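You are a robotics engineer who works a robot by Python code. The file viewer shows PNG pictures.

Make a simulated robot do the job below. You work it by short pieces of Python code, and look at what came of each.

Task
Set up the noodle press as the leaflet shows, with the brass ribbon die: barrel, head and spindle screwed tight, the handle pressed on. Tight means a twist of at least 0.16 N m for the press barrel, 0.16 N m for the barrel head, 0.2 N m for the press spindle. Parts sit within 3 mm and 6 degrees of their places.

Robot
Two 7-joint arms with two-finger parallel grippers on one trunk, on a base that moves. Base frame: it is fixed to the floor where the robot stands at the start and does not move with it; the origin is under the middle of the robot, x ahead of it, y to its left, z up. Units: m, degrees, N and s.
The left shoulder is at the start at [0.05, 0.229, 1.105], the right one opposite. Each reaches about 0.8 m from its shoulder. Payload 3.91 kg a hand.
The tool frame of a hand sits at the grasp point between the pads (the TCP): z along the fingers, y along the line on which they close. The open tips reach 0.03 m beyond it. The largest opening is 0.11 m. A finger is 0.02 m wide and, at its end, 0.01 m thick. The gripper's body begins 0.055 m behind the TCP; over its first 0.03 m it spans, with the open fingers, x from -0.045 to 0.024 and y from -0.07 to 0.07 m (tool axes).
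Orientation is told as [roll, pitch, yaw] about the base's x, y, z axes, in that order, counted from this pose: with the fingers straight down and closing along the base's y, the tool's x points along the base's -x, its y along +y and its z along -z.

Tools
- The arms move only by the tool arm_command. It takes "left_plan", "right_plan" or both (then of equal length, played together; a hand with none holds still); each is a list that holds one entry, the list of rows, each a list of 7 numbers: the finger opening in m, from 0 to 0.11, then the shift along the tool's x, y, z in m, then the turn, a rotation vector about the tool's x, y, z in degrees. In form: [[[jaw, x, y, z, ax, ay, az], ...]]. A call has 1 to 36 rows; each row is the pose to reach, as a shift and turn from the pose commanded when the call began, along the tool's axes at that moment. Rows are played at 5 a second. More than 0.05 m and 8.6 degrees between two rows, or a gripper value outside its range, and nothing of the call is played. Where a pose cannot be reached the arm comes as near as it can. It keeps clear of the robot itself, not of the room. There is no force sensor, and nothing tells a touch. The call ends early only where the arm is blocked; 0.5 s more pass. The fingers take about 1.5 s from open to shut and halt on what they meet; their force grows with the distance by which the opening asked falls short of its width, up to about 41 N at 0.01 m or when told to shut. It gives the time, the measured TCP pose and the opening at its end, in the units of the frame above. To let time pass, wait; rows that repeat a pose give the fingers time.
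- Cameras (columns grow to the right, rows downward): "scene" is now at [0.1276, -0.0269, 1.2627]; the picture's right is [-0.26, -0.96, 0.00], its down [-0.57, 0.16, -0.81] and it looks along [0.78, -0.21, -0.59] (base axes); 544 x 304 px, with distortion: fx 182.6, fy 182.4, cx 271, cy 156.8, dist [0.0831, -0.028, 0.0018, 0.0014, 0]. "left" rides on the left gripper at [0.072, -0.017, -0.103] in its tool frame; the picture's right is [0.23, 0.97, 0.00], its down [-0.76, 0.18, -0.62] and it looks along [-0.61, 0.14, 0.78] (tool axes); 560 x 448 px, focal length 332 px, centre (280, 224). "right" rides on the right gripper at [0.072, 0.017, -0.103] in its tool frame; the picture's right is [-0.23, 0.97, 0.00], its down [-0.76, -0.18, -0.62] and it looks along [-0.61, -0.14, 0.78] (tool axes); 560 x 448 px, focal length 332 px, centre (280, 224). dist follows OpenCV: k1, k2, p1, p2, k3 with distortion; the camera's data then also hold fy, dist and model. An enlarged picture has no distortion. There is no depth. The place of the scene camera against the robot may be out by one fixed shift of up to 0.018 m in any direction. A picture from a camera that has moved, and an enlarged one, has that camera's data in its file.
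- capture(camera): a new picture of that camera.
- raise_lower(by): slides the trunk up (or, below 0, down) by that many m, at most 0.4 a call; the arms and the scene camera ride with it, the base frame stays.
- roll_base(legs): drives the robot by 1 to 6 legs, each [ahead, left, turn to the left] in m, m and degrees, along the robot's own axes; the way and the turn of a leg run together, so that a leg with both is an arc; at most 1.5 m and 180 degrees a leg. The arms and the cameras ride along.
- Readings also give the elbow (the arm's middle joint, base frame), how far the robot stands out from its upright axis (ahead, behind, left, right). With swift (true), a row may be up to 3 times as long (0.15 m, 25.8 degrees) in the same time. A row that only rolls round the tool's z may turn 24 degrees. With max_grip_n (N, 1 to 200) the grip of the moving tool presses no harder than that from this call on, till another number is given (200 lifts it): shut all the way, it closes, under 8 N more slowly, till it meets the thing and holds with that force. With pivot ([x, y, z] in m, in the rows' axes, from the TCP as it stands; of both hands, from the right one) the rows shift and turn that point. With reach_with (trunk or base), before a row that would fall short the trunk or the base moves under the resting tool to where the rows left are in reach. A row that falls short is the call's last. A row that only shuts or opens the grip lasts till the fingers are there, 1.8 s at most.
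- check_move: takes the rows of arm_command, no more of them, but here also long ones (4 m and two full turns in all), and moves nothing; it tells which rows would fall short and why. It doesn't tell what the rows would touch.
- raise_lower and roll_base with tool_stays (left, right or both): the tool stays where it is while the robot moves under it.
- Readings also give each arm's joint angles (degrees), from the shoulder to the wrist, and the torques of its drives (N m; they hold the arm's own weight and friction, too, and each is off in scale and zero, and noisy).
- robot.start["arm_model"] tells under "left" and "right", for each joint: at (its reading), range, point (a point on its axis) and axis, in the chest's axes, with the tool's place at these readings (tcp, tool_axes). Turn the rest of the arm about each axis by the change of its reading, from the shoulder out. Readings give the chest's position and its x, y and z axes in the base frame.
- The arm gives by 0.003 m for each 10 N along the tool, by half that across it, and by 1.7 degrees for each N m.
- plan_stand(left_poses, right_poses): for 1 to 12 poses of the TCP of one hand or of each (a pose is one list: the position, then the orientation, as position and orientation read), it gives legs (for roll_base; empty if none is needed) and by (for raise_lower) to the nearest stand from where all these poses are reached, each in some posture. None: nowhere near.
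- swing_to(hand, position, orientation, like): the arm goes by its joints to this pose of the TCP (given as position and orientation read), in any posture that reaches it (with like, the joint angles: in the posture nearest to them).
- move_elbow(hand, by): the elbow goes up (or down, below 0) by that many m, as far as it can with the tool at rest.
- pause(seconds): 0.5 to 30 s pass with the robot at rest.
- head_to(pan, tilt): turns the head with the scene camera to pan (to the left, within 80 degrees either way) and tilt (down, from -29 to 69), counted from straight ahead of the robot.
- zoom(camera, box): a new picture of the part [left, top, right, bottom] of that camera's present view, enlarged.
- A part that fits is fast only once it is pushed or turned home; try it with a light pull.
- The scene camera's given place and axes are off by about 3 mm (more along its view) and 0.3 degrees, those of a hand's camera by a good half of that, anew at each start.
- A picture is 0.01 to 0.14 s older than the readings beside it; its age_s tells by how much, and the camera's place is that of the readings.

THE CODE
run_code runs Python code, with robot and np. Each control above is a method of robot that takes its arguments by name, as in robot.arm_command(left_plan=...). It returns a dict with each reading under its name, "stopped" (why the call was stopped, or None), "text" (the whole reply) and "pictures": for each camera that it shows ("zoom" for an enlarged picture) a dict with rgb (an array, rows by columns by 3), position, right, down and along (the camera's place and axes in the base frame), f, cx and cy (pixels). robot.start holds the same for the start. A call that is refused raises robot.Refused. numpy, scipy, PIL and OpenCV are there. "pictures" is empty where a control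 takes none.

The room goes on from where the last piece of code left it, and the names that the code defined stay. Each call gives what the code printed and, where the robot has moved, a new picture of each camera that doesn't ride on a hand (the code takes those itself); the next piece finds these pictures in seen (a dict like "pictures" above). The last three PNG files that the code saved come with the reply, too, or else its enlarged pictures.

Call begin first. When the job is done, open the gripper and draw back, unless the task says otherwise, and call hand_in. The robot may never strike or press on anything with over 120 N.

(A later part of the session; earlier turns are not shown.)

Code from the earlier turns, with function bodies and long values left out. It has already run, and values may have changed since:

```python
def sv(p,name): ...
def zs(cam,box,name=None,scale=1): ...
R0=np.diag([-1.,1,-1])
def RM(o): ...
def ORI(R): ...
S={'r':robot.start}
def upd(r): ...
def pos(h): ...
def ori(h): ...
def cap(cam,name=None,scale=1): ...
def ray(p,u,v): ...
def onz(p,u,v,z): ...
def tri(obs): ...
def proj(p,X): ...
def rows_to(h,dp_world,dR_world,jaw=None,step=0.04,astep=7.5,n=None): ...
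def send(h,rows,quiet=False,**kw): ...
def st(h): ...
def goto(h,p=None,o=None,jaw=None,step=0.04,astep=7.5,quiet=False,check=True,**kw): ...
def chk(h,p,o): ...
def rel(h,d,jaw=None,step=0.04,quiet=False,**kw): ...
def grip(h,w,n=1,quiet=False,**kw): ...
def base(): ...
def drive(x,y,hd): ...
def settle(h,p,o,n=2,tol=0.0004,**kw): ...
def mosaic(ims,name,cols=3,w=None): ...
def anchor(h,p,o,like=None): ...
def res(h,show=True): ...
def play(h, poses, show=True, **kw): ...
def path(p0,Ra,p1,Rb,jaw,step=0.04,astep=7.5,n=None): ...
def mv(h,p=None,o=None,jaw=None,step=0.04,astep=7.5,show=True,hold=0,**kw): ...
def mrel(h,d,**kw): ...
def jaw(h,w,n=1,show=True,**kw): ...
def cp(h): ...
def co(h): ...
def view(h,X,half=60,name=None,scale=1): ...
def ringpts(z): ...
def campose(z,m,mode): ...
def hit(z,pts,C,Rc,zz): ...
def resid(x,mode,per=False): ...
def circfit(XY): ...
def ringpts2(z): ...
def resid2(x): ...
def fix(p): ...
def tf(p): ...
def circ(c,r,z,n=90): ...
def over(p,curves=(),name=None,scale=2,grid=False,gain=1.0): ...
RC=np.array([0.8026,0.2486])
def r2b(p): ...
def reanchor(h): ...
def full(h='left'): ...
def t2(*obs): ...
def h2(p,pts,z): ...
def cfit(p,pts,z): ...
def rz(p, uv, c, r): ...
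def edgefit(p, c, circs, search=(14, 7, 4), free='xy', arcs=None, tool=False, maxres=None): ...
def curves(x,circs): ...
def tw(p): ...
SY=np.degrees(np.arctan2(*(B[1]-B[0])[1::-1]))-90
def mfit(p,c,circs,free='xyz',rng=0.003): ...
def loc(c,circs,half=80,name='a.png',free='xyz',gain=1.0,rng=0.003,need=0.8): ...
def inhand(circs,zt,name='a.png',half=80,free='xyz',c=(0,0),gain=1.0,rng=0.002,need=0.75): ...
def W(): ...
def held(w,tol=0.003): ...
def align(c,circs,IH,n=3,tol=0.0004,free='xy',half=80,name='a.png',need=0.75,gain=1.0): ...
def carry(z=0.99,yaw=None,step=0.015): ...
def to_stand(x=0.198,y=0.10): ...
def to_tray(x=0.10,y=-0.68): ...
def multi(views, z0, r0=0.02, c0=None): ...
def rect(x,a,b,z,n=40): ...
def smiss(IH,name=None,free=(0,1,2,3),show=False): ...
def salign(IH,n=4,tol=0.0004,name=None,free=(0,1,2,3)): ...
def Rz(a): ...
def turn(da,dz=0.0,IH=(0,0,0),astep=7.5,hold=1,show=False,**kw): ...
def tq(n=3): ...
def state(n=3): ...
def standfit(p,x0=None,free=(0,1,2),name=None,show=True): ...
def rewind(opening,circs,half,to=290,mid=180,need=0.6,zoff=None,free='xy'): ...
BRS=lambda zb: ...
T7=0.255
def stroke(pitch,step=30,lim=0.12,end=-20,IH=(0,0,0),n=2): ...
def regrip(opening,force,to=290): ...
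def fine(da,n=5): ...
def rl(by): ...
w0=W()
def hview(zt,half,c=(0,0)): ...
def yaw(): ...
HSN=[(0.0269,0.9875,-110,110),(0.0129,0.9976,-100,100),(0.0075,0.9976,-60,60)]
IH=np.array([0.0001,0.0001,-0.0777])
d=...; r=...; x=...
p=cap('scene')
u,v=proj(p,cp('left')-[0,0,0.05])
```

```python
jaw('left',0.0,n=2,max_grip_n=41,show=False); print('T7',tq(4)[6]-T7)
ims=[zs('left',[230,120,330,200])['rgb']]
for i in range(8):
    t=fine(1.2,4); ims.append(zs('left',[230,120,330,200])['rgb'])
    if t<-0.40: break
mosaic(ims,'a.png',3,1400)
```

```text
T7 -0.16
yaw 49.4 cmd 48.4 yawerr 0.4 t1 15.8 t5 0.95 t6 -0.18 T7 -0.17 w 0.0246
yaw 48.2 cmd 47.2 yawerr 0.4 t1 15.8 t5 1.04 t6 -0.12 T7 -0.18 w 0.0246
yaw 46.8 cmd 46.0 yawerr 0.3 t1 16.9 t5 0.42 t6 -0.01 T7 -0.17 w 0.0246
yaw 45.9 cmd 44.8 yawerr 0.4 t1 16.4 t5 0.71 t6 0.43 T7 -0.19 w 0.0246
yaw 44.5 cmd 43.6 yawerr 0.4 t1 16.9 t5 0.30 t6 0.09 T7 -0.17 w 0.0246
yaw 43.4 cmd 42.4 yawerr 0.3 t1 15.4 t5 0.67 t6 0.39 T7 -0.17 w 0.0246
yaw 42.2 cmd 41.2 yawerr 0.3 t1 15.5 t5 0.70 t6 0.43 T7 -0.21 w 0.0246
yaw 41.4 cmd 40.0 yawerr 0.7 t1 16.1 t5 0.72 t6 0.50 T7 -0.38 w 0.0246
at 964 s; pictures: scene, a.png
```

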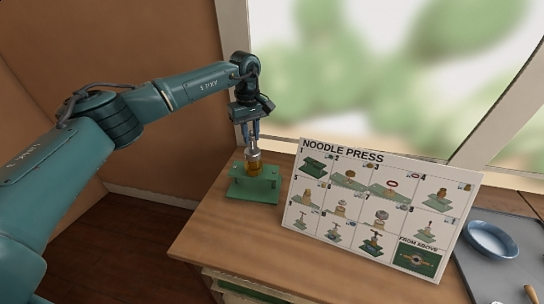

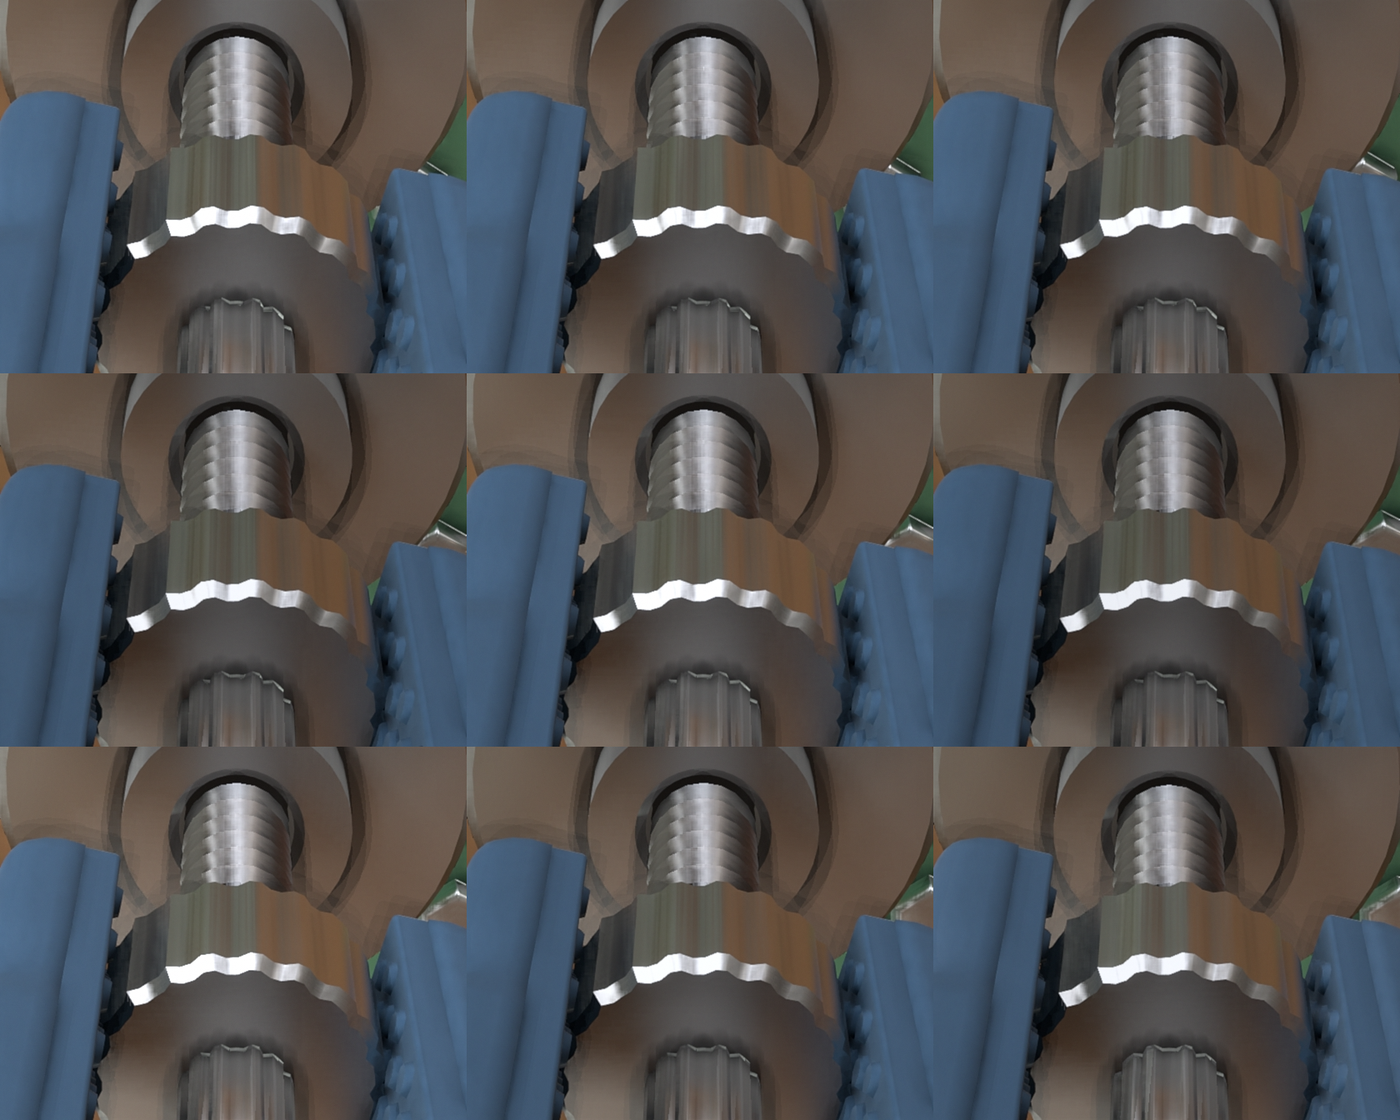

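```python
t=fine(0.7,5)
jaw('left',0.045); mrel('left',[0,0,0.045],step=0.015,show=False)
mv('left',[*RC,1.10],[0,0,0],hold=2)
z=fix(view('left',[*RC,1.055],40)); sA=z; xs=standfit(fix(z['full']),free=(0,1,2,3)); over(z,[],'a.png')
mv('left',[0.735,0.249,1.10],[0,-30,0],jaw=0.08,hold=2)
z=fix(view('left',[*RC,1.03],75)); sB=z; over(z,[],'b.png')
mv('left',[0.70,0.249,1.11],[0,0,0],show=False)
mv('left',[0.872,0.249,1.13],show=False); print(S['r']['left_joint angles'])
z=fix(view('left',[*RC,1.055],40)); sC=z; over(z,[],'c.png');
```

```text
yaw 40.8 cmd 39.3 yawerr 0.9 t1 16.4 t5 0.70 t6 0.46 T7 -0.46 w 0.0246
left t 967.1 cmd [0.8027 0.2494 1.0567] [ 0.   0.  39.3] err mm [-1.1 -0.2  1.7] deg [ 0.   0.  -0.1] w 0.0447 q [88.5, 29.8, -80.8, 65.5, -94.8, 97.1, -99.6] tq [16.69, 0.04, 6.2, 0.95, 0.25, 0.03, 0.27]
left t 969.9 cmd [0.8026 0.2486 1.1   ] [ 0.  0. -0.] err mm [0.  0.6 2.5] deg [0. 0. 0.] w 0.0447 q [92.8, 28.9, -80.0, 63.8, -92.8, 101.3, -139.3] tq [17.35, 0.35, 5.88, 0.61, 0.21, 0.09, 0.35]
stand [0.8027 0.2478] yaw -1.02 dz,a,b [0.0008 0.0379 0.0898] n [ 0 39 35 40] med 0.08
left t 971.4 cmd [0.735 0.249 1.1  ] [  0. -30.   0.] err mm [-1.   0.3  1.9] deg [-0.3 -0.   0. ] w 0.0793 q [90.1, 48.8, -81.0, 111.6, -114.4, 87.0, -112.3] tq [14.03, 0.44, 7.33, 0.07, -0.13, -0.1, 0.27]
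[98.4, 7.3, -83.1, 17.5, -95.1, 100.2, -163.8]
at 975 s; pictures: scene, a.png, b.png, c.png
```

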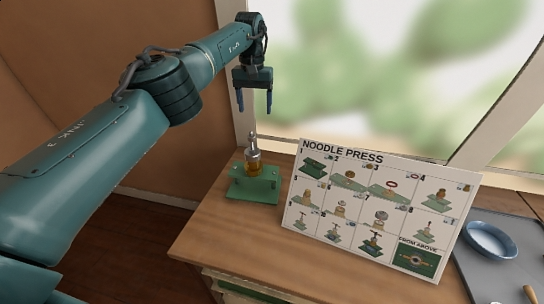

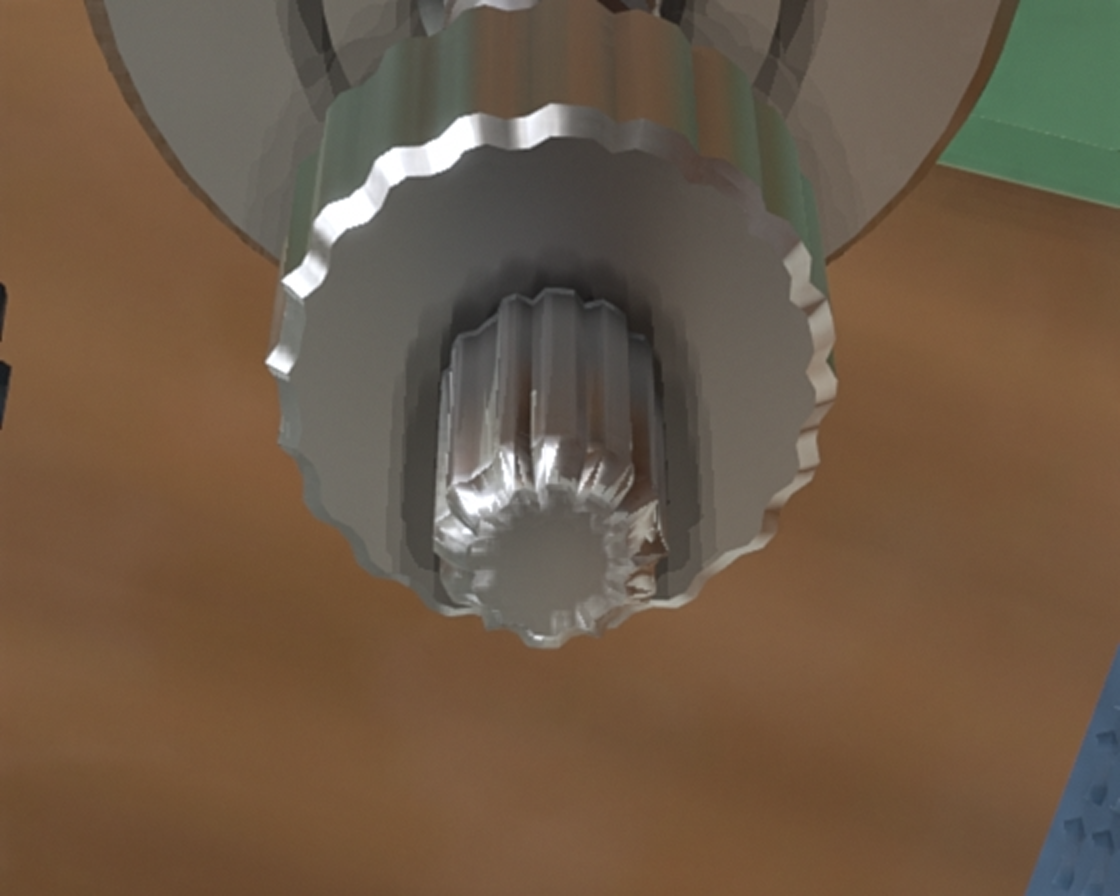

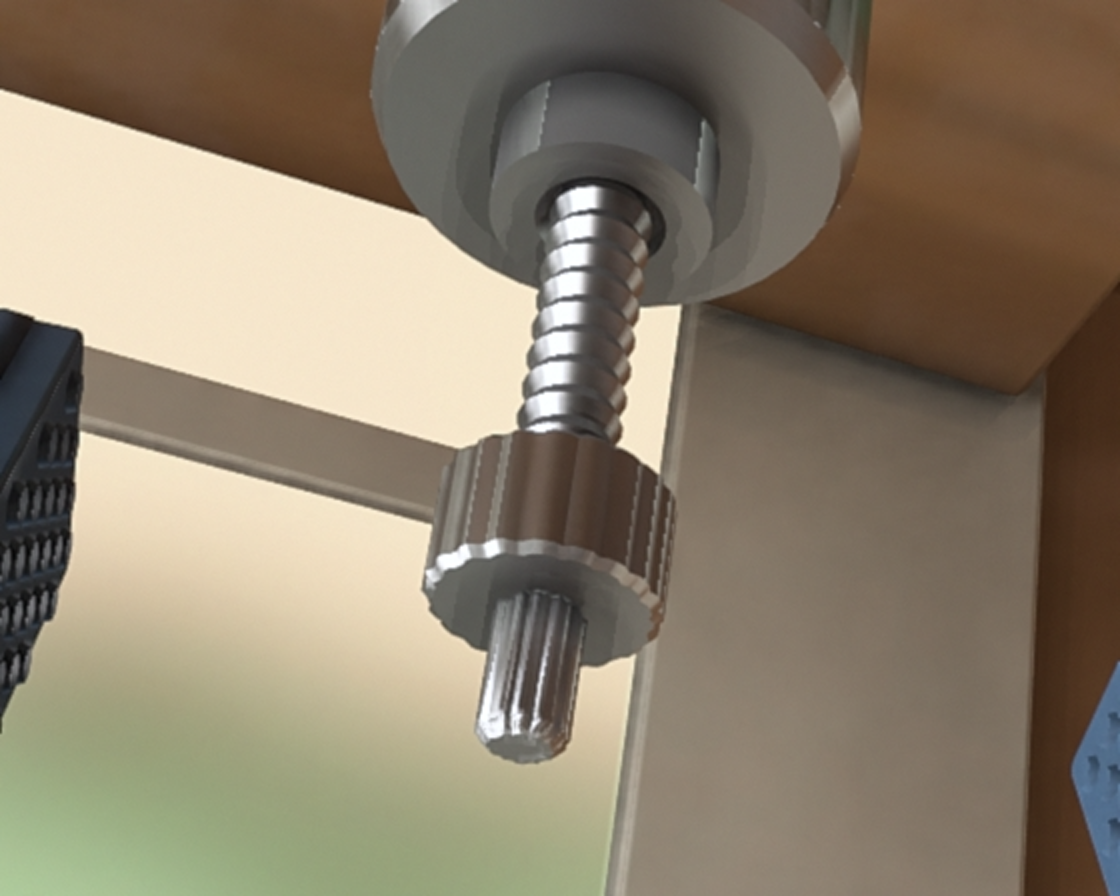

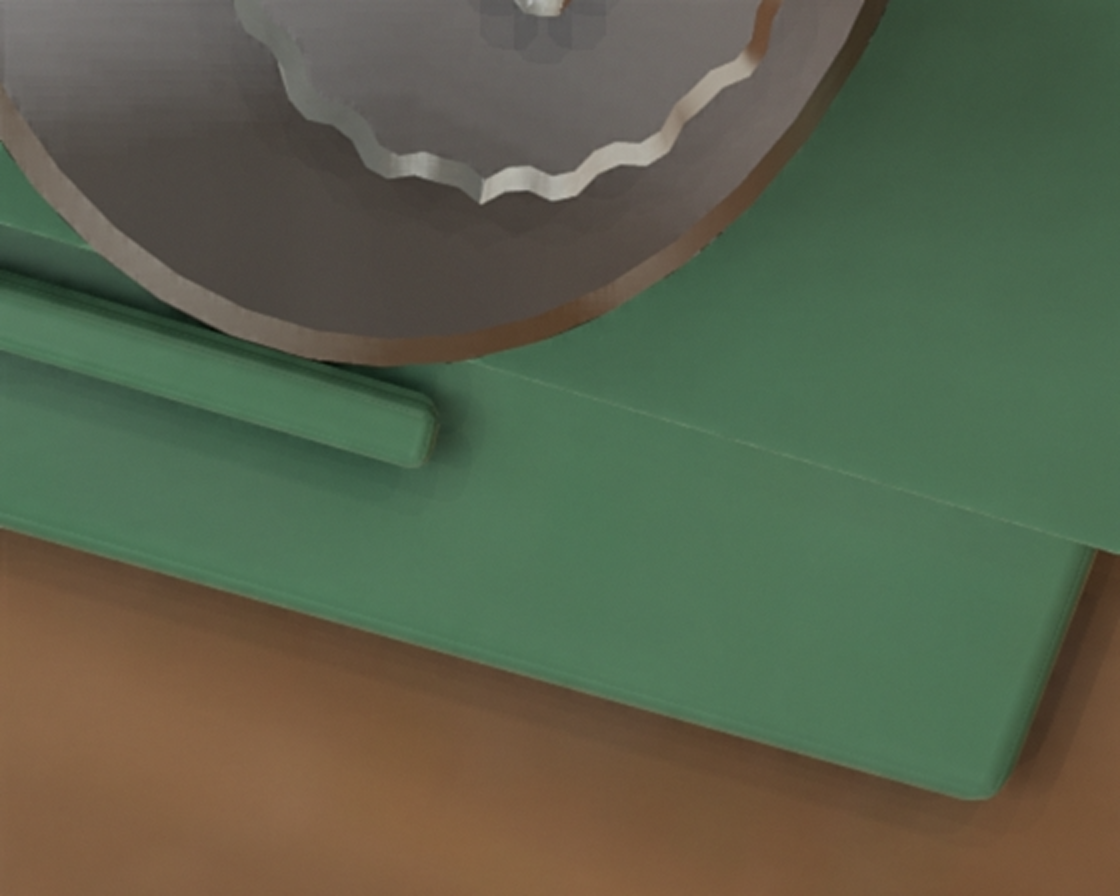

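```python
tp_,e=t2((sA,549,568),(sB,523,745)); print('stub top',tp_,e)
kt,e=multi([(sA,[(266,362),(837,380),(555,104),(442,612),(682,606)]),(sB,[(422,585),(664,620),(540,540),(600,666)])],1.047,0.013); print('knob rim',kt,e)
print('knob bottom',rz(sB,(548,431),kt,0.013),'boss',rz(sB,(598,143),kt,0.0129))
ZK=kt[2]+0.001
c=kt[:2]
for uv in [(557,289),(515,294),(602,301),(460,338),(645,338)]:
    X=h2(sA,[uv],ZK)[0]; v=X[:2]-c; print(uv,np.degrees(np.arctan2(v[1],v[0])).round(1),np.linalg.norm(v).round(4))
for uv in [(545,645),(597,634),(492,629),(655,595),(665,548),(436,540),(447,492),(632,478),(553,437)]:
    X=h2(sA,[uv],tp_[2]-0.0017)[0]; v=X[:2]-tp_[:2]; print(uv,np.degrees(np.arctan2(v[1],v[0])).round(1),np.linalg.norm(v).round(4))
mv('left',[0.68,0.25,1.13],show=False); carry(1.02,step=0.04); to_tray(0.09,-0.70)
H0=np.array([0.5242,-0.4911,0.825])
mv('left',[0.52,-0.491,0.97],[0,0,0],hold=2); n1=fix(view('left',H0,100,'a.png',2))
mv('left',[0.524,-0.52,0.92],[0,0,80],hold=2); n2=fix(view('left',H0,120,'b.png',2))
```

```text
stub top [0.8031 0.2485 1.0664] [0.0006, 0.0006]
knob rim [0.802  0.2483 1.0509 0.013 ] 0.43
knob bottom [1.0379, 1.0201] boss [1.0002, 0.9768]
(557, 289) -162.7 0.005
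(515, 294) -141.6 0.0052
(602, 301) 172.7 0.0047
(460, 338) -106.1 0.0054
(645, 338) 139.6 0.0044
(545, 645) 3.2 0.0046
(597, 634) 33.0 0.0043
(492, 629) -26.2 0.0049
(655, 595) 74.8 0.0044
(665, 548) 105.0 0.0043
(436, 540) -82.1 0.0055
(447, 492) -105.9 0.0057
(632, 478) 153.4 0.0044
(553, 437) -161.6 0.0053
base [ 0.178   0.1028 -5.9   ] None t 979.0 out [0.436, 0.295, 0.522, 0.584]
base [ 0.0782 -0.6981 -6.2   ] None t 986.4 out [0.436, 0.295, 0.521, 0.584]
base [ 0.0916 -0.7026 -6.1   ] None t 987.6 out [0.435, 0.295, 0.522, 0.583]
left t 988.4 cmd [ 0.4967 -0.5522  1.0213] [ 0.   0.  -0.4] err mm [-0.1 -1.2 -0.2] deg [-0.  -0.1  0. ] w 0.0793 q [86.9, 52.3, -86.4, 119.9, -91.1, 91.9, -106.6] tq [11.48, 0.46, 6.13, 0.23, 0.15, 0.02, 0.24]
chest [0.0887, -0.7025, 1.2116]
left t 990.6 cmd [ 0.52  -0.491  0.97 ] [ 0.  0. -0.] err mm [-1.5 -0.3  0.2] deg [0.  0.  0.1] w 0.0793 q [80.8, 61.0, -89.0, 115.7, -97.1, 85.6, -118.7] tq [10.81, 1.22, 6.66, 1.25, 0.22, 0.11, 0.33]
left t 993.3 cmd [ 0.524 -0.52   0.92 ] [ 0.  0. 80.] err mm [ 0.3  0.5 -0.2] deg [0.1 0.1 0.3] w 0.0793 q [71.8, 54.3, -87.6, 111.4, -104.4, 82.5, -35.6] tq [11.36, 1.41, 6.76, 1.99, 0.26, 0.11, 0.23]
at 993 s; pictures: scene, a.png, b.png
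```

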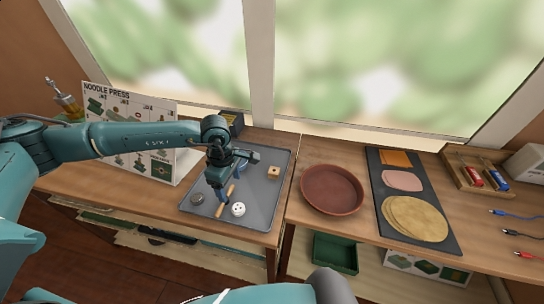

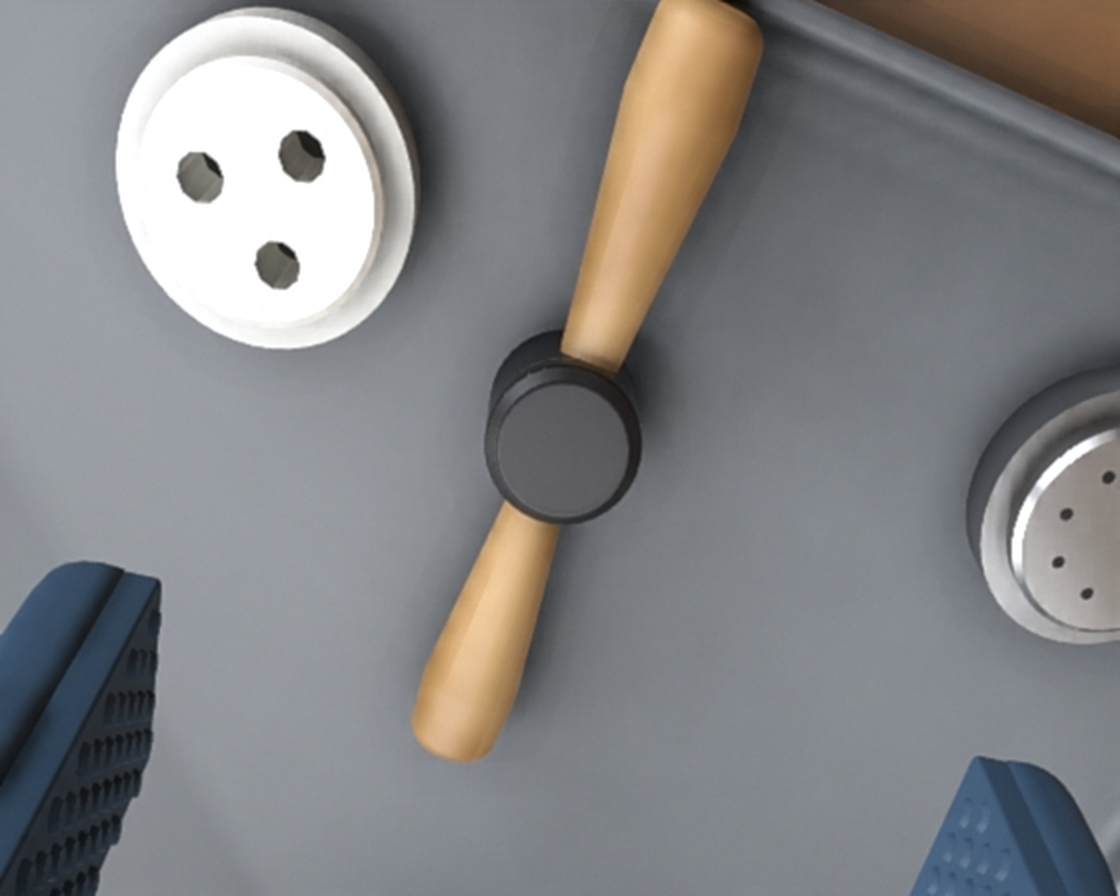

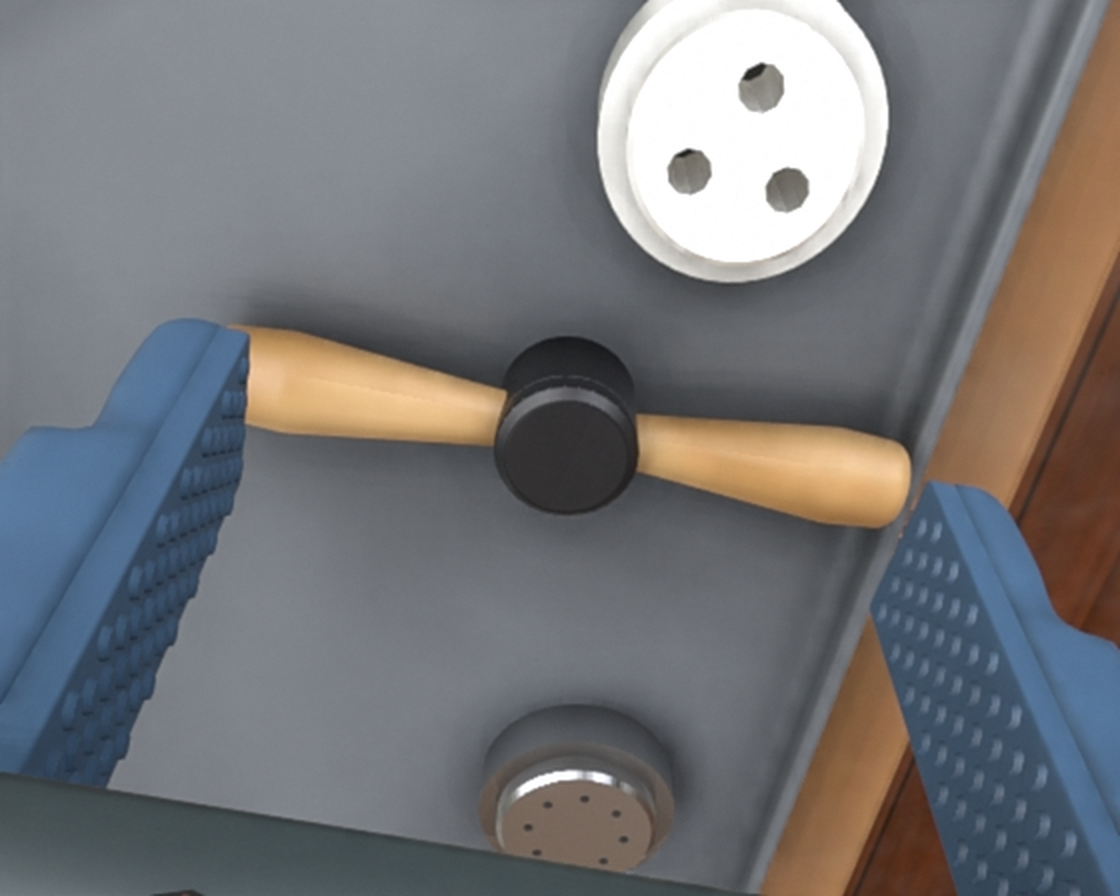

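```python
ht,e=multi([(n1,[(497,448),(628,448),(563,382),(563,515)]),(n2,[(503,455),(631,455),(567,401),(567,511)])],0.828,0.01); print('hub top',ht,e)
print('outer',cfit(n1,[(485,440),(641,440),(563,366),(563,524)],ht[2]-0.002))
print('bottom',rz(n2,(570,337),ht,0.012),rz(n1,(560,331),ht,0.012))
for zz in (0.817,0.82):
    a=h2(n1,[(688,90),(468,698),(590,358),(532,515)],zz); b=h2(n2,[(290,381),(845,476)],zz); print(a,b)
    v=a[1]-a[0]; print('dir',np.degrees(np.arctan2(v[1],v[0])),np.degrees(np.arctan2(*(b[0]-b[1])[1::-1])))
print('end',t2((n1,452,750),(n2,222,372)))
```

```text
hub top [ 0.5236 -0.4914  0.8309  0.0108] 0.39
outer (array([ 0.5242, -0.491 ,  0.0126]), np.float64(0.03))
bottom [0.8068, 0.7503] [0.8087, 0.715]
[[ 0.4729 -0.4841  0.817 ]
 [ 0.5778 -0.4969  0.817 ]
 [ 0.5129 -0.4892  0.817 ]
 [ 0.5405 -0.4927  0.817 ]] [[ 0.5735 -0.4965  0.817 ]
 [ 0.4704 -0.4835  0.817 ]]
dir -6.925564042393404 -7.181172660015369
[[ 0.4726 -0.4844  0.82  ]
 [ 0.5762 -0.497   0.82  ]
 [ 0.5121 -0.4894  0.82  ]
 [ 0.5394 -0.4929  0.82  ]] [[ 0.5728 -0.4979  0.82  ]
 [ 0.4712 -0.4851  0.82  ]]
dir -6.925564042393391 -7.181172660015349
end (array([ 0.5854, -0.4987,  0.8217]), [0.0014, 0.0014])
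at 993 s; pictures: none, as the robot has not moved
```

```python
HB=[(0.0108,0.8305),(0.0125,0.8285,40,140),(0.0125,0.8285,220,320)]
mv('left',[0.524,-0.491,0.92],[0,0,-7],jaw=0.036,hold=1)
mv('left',[0.524,-0.491,0.87],step=0.012,hold=2)
z=fix(view('left',[0.524,-0.491,0.83],50))
for c in HB[:2]: print(edgefit(z,[0.524,-0.491],[c],free='xyr',search=(10,5,3)))
x,e,fr=edgefit(z,[0.524,-0.491],HB,free='xy',search=(10,5,3)); print(x,e,fr,z['toolP'])
over(z,curves(x,HB)+[circ(x,0.0125,0.8055)],'a.png',gain=1.6); over(fix(z['full']),[],'b.png');
```

```text
left t 996.2 cmd [ 0.524 -0.491  0.92 ] [ 0.  0. -7.] err mm [0.3 0.7 1. ] deg [-0.1 -0.1 -0. ] w 0.036 q [75.2, 59.1, -91.9, 112.0, -102.6, 79.2, -126.5] tq [11.01, 1.9, 6.65, 1.67, 0.21, 0.08, 0.27]
left t 997.7 cmd [ 0.524 -0.491  0.87 ] [ 0.  0. -7.] err mm [-0.8  0.9 -0.5] deg [-0.2 -0.1  0.2] w 0.036 q [69.9, 56.8, -94.1, 107.7, -107.3, 73.5, -126.8] tq [11.47, 2.1, 6.28, 2.63, 0.23, 0.17, 0.29]
(array([ 0.5229, -0.4911,  0.    ,  0.0001]), 0.107, 0.85)
(array([ 0.5225, -0.4916,  0.    , -0.0002]), 0.037, 1.0)
[ 0.5228 -0.4912  0.      0.    ] 0.12 0.75 [ 0.5222 -0.4929  0.8715]
at 998 s; pictures: scene, a.png, b.png
```

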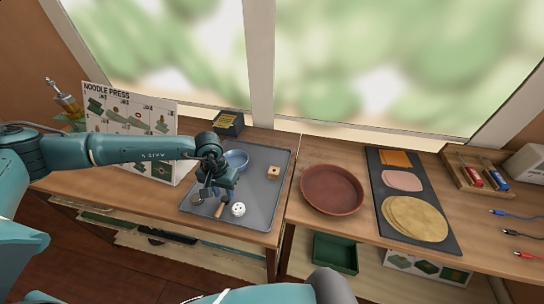

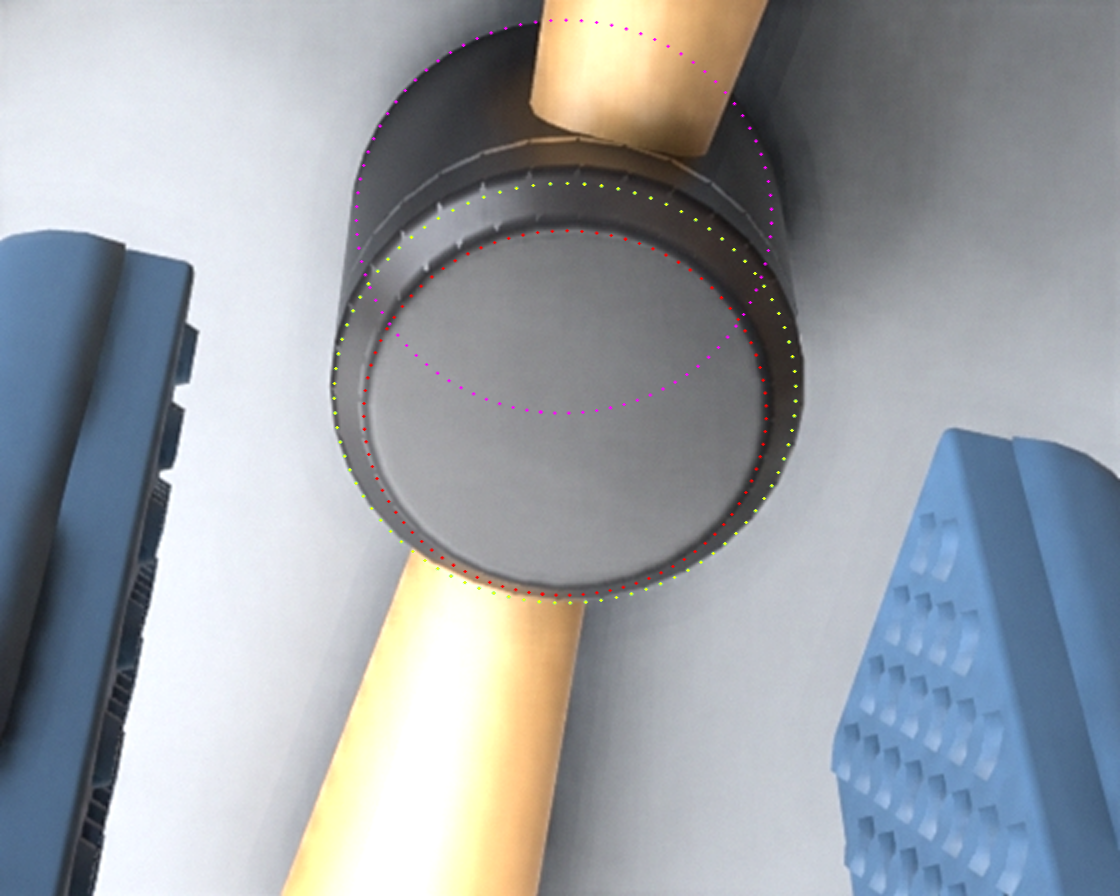

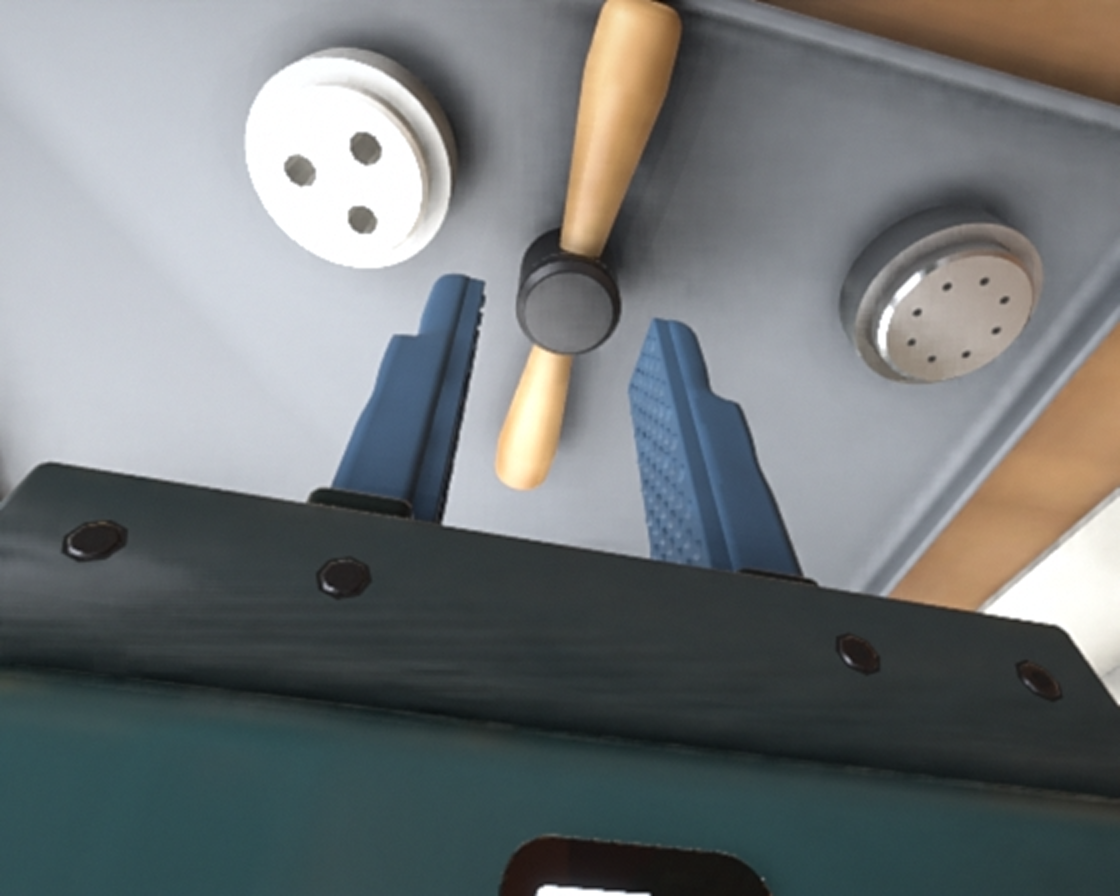

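```python
HB=[(0.0108,0.8305),(0.0127,0.828,60,130),(0.0127,0.828,230,300)]
mrel('left',[0.0005,0.0015,-0.0305],step=0.007,hold=2)
z=fix(view('left',[0.523,-0.491,0.83],55)); x,e,fr=edgefit(z,[0.5232,-0.4912],HB,free='xy',search=(16,8,4)); print(x,e,fr,z['toolP'])
d=x[:2]-z['toolP'][:2]; assert np.linalg.norm(d)<0.003
mrel('left',[0.8*d[0],0.8*d[1],0],hold=1,show=False)
jaw('left',0.0,n=2,max_grip_n=41); w0=W()
mrel('left',[0,0,0.015],step=0.004,hold=1)
z=hview(-0.014,55); zt=0.8305-0.8395
cs=[(c[0],c[1]-0.8305+zt,*c[2:]) for c in HB]
x,e,fr=edgefit(z,[0,0],cs,free='xyz',search=(16,8,4)); print(x,e,fr,zt+x[2])
over(z,curves(x,cs)+[circ(x,0.0127,zt+x[2]-0.025)],'a.png',gain=1.6); hf=tw(cap('left')); over(hf,[],'b.png');
```

```text
left t 999.2 cmd [ 0.5245 -0.4895  0.8395] [ 0.  0. -7.] err mm [ 0.4 -2.2  0.2] deg [-0.2 -0.1  0.2] w 0.036 q [66.7, 55.1, -95.4, 104.5, -109.9, 70.0, -127.1] tq [10.88, 2.22, 6.15, 2.02, 0.25, 0.08, 0.24]
[ 0.5225 -0.4904  0.      0.    ] 0.092 0.7 [ 0.5226 -0.4919  0.8393]
left t 1000.9 cmd [ 0.5244 -0.4883  0.8395] [ 0.  0. -7.] err mm [-1.7 -0.5 -0.3] deg [-0.2 -0.1  0.2] w 0.0248 q [66.7, 55.5, -95.4, 104.6, -109.9, 69.9, -127.3] tq [11.57, 2.62, 6.26, 2.13, 0.22, 0.03, 0.18]
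left t 1002.2 cmd [ 0.5244 -0.4883  0.8545] [ 0.  0. -7.] err mm [-0.8  0.5  1.7] deg [-0.2 -0.1  0.2] w 0.0248 q [69.5, 56.4, -96.3, 106.2, -108.2, 70.9, -127.1] tq [11.93, 2.29, 6.26, 2.2, 0.3, 0.09, 0.23]
[ 0.001  -0.     -0.0009  0.    ] 0.133 0.7 -0.00986132525383656
at 1002 s; pictures: scene, a.png, b.png
```

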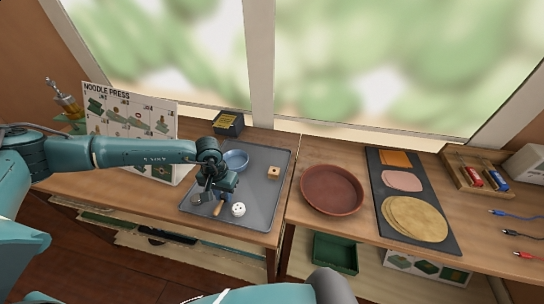

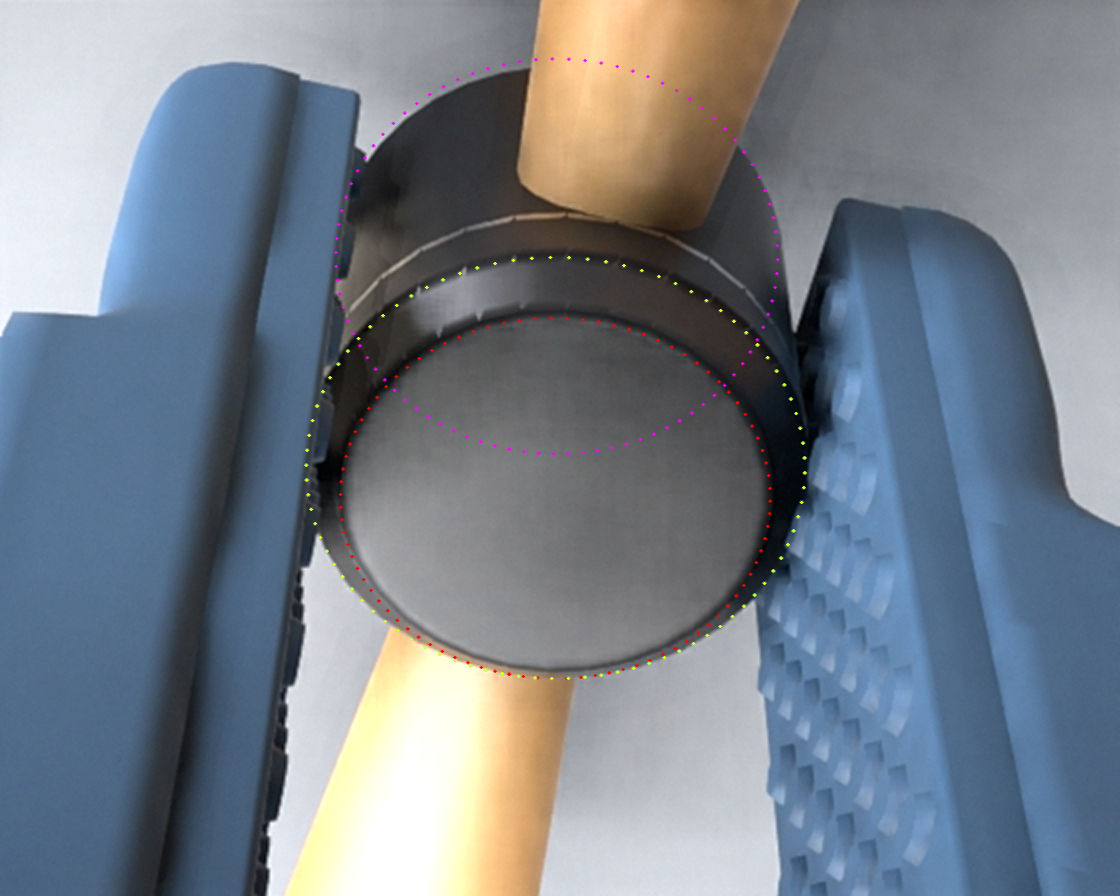

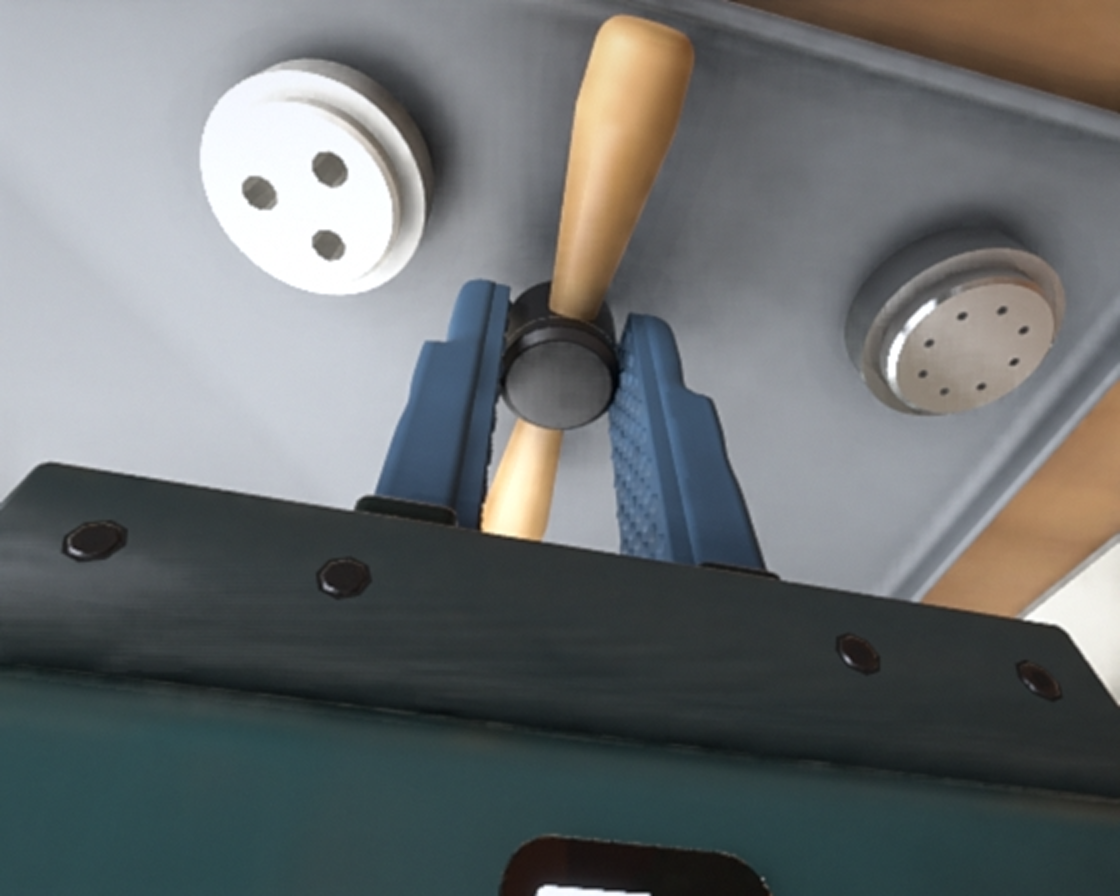

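```python
a=h2(hf,[(633,110),(579,305),(541,432),(515,525)],-0.0195); print(a); v=a[3]-a[0]; HA=np.degrees(np.arctan2(v[1],v[0])); print('angle in hand',HA)
IH=np.array([0.0005,0.0,-0.0333])
carry(0.97); held(w0); to_stand(); held(w0)
YH=90+SY-HA
mv('left',[0.66,0.26,1.13],[0,0,YH],step=0.015,astep=5,show=False); held(w0)
mv('left',[*RC,1.125],step=0.015,hold=2); held(w0)
hf=full(); over(hf,[circ(RC,0.0269,0.9885),circ(RC,0.013,1.051),circ(RC,0.005,1.066)],'a.png')
z=fix(view('left',[*RC,1.02],70)); over(z,[circ(RC,0.0269,0.9885),circ(RC,0.013,1.051),circ(RC,0.005,1.066)],'b.png')
p=cap('scene'); u,v=proj(p,[*RC,1.07]); sz=zs('scene',[round(u-25),round(v-25),round(u+25),round(v+25)],'c.png',2)
```

```text
[[-0.0503  0.0009 -0.0195]
 [-0.0135  0.0008 -0.0195]
 [ 0.0199  0.     -0.0195]
 [ 0.0513 -0.0002 -0.0195]]
angle in hand -0.5946019018567961
base [ 0.1691  0.1205 -5.4   ] None t 1013.1 out [0.436, 0.295, 0.524, 0.584]
base [ 0.1984  0.1006 -5.2   ] None t 1014.3 out [0.437, 0.295, 0.524, 0.584]
left t 1015.0 cmd [0.6065 0.2621 0.9693] [ 0.   0.  -5.9] err mm [-0.2  0.3  0.2] deg [-0.  -0.1 -0. ] w 0.0248 q [80.0, 53.2, -89.0, 118.5, -98.6, 86.5, -115.0] tq [12.07, 0.86, 6.67, 1.45, 0.2, 0.1, 0.29]
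chest [0.1981, 0.0977, 1.2144]
left t 1023.1 cmd [0.8026 0.2486 1.125 ] [ 0.   0.  89.5] err mm [-1.1 -1.4  0.3] deg [-0.1 -0.1  0.1] w 0.0248 q [95.4, 27.2, -80.8, 61.4, -91.3, 102.3, -50.8] tq [17.18, 0.21, 6.09, 0.4, 0.2, 0.01, 0.16]
at 1023 s; pictures: scene, a.png, b.png, c.png
```

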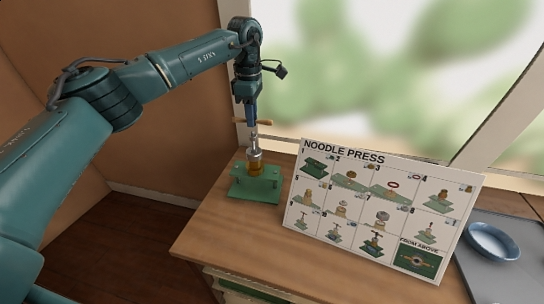

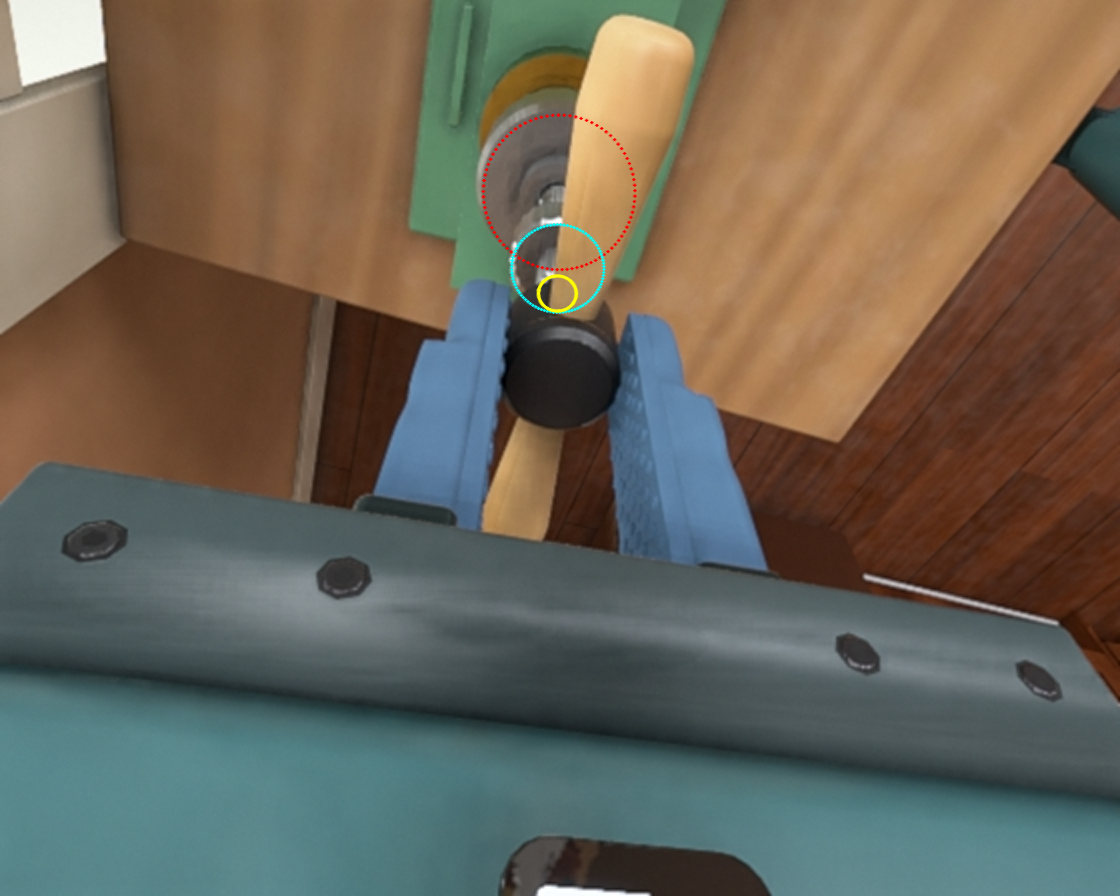

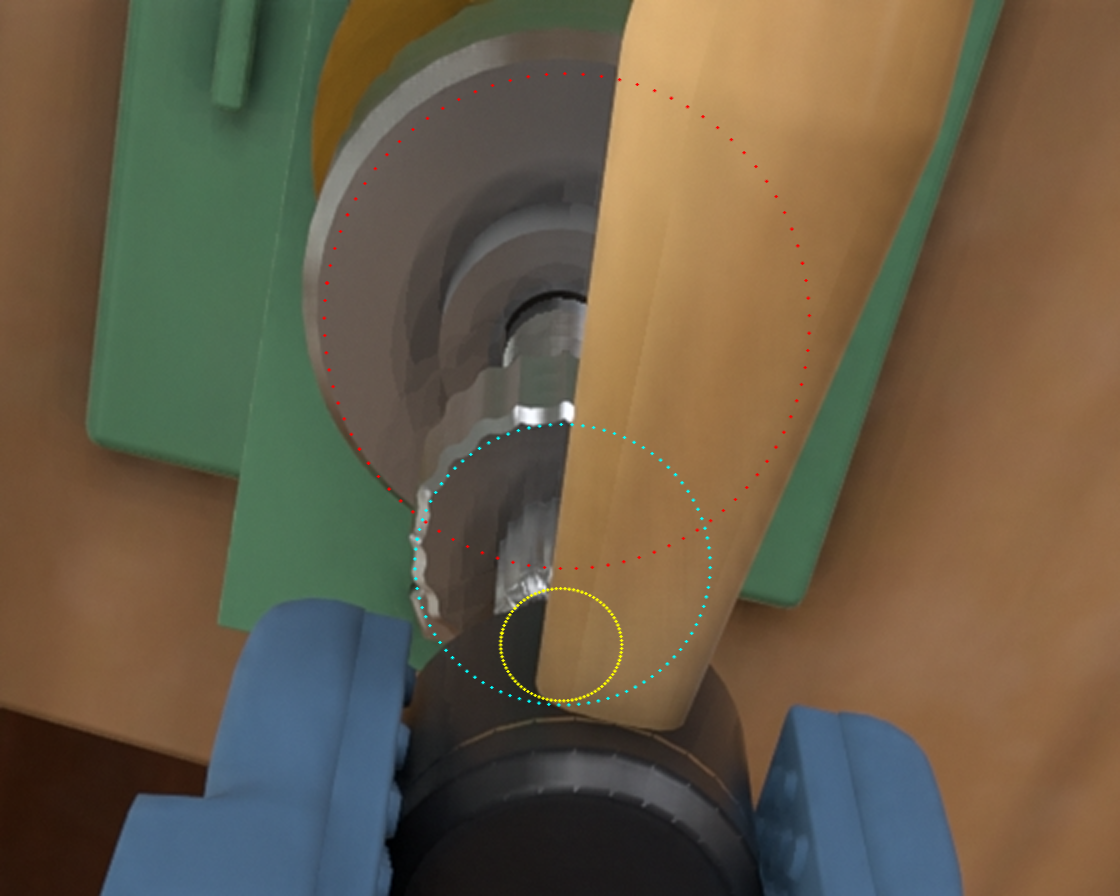

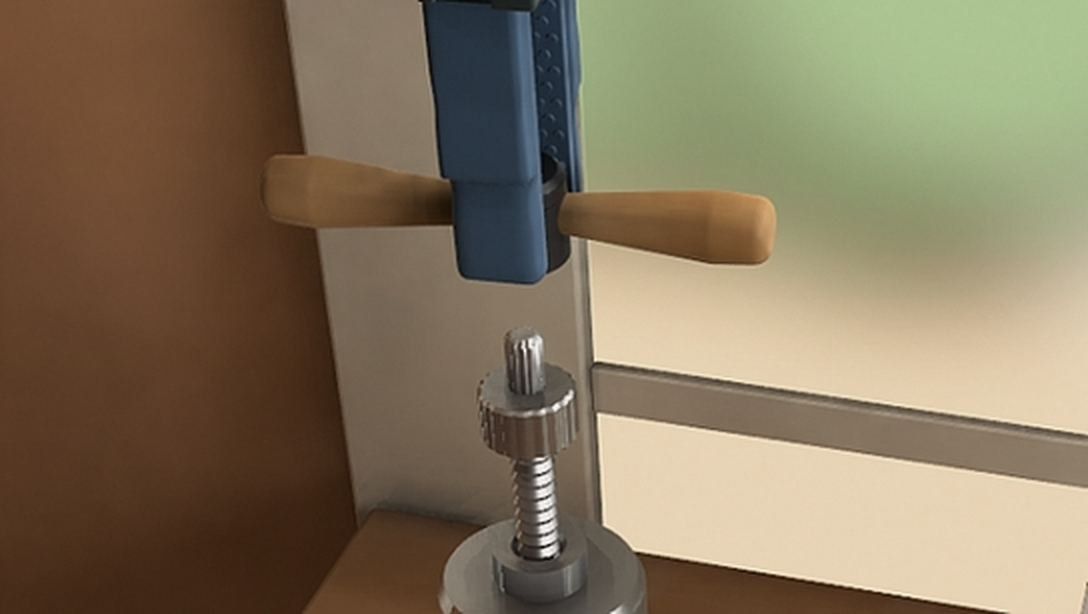

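```python
HL=[(0.0269,0.9886,-3,128),(0.0129,0.9987,0,75)]
mv('left',[RC[0]+0.0003,RC[1]+0.0003,1.1025],step=0.006,hold=1)
def align2(c,circs,IH,n=4,tol=0.0004,half=70,name='a.png',maxd=0.003):
    for i in range(n):
        z=fix(view('left',[c[0],c[1],circs[0][1]],half)); S['z']=z
        x,e,fr=edgefit(z,c,circs,free='xy',search=(12,6,3))
        off=np.array([x[0],x[1],circs[0][1]])-z['toolP']; d=off-z['toolR']@R0@np.array([IH[0],IH[1],0])
        print('fit',x[:2].round(4),e,fr,'miss',(d[:2]*1000).round(1),'toolz',z['toolP'][2].round(4))
        if name: over(z,curves(x,circs),name)
        assert np.linalg.norm(d[:2])<maxd and fr>0.6
        if np.linalg.norm(d[:2])<tol or i==n-1: return d
        mrel('left',[0.8*d[0],0.8*d[1],0],hold=1,show=False)
d=align2(RC,HL,IH,n=5)
p=cap('scene'); u,v=proj(p,[*RC,1.07]); sz=zs('scene',[round(u-25),round(v-20),round(u+25),round(v+20)],'c.png',2)
```

```text
left t 1024.4 cmd [0.8029 0.2489 1.1025] [ 0.   0.  89.5] err mm [-0.5 -1.9  0.6] deg [-0.1  0.   0.1] w 0.0248 q [93.3, 27.6, -81.4, 62.1, -92.1, 100.2, -50.7] tq [16.5, 0.65, 5.9, 0.78, 0.22, -0.05, 0.29]
fit [0.803  0.2487] 0.025 0.94 miss [-0.4  1.7] toolz 1.1037
fit [0.8029 0.2481] 0.043 0.94 miss [0. 0.] toolz 1.104
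at 1025 s; pictures: scene, a.png, c.png
```

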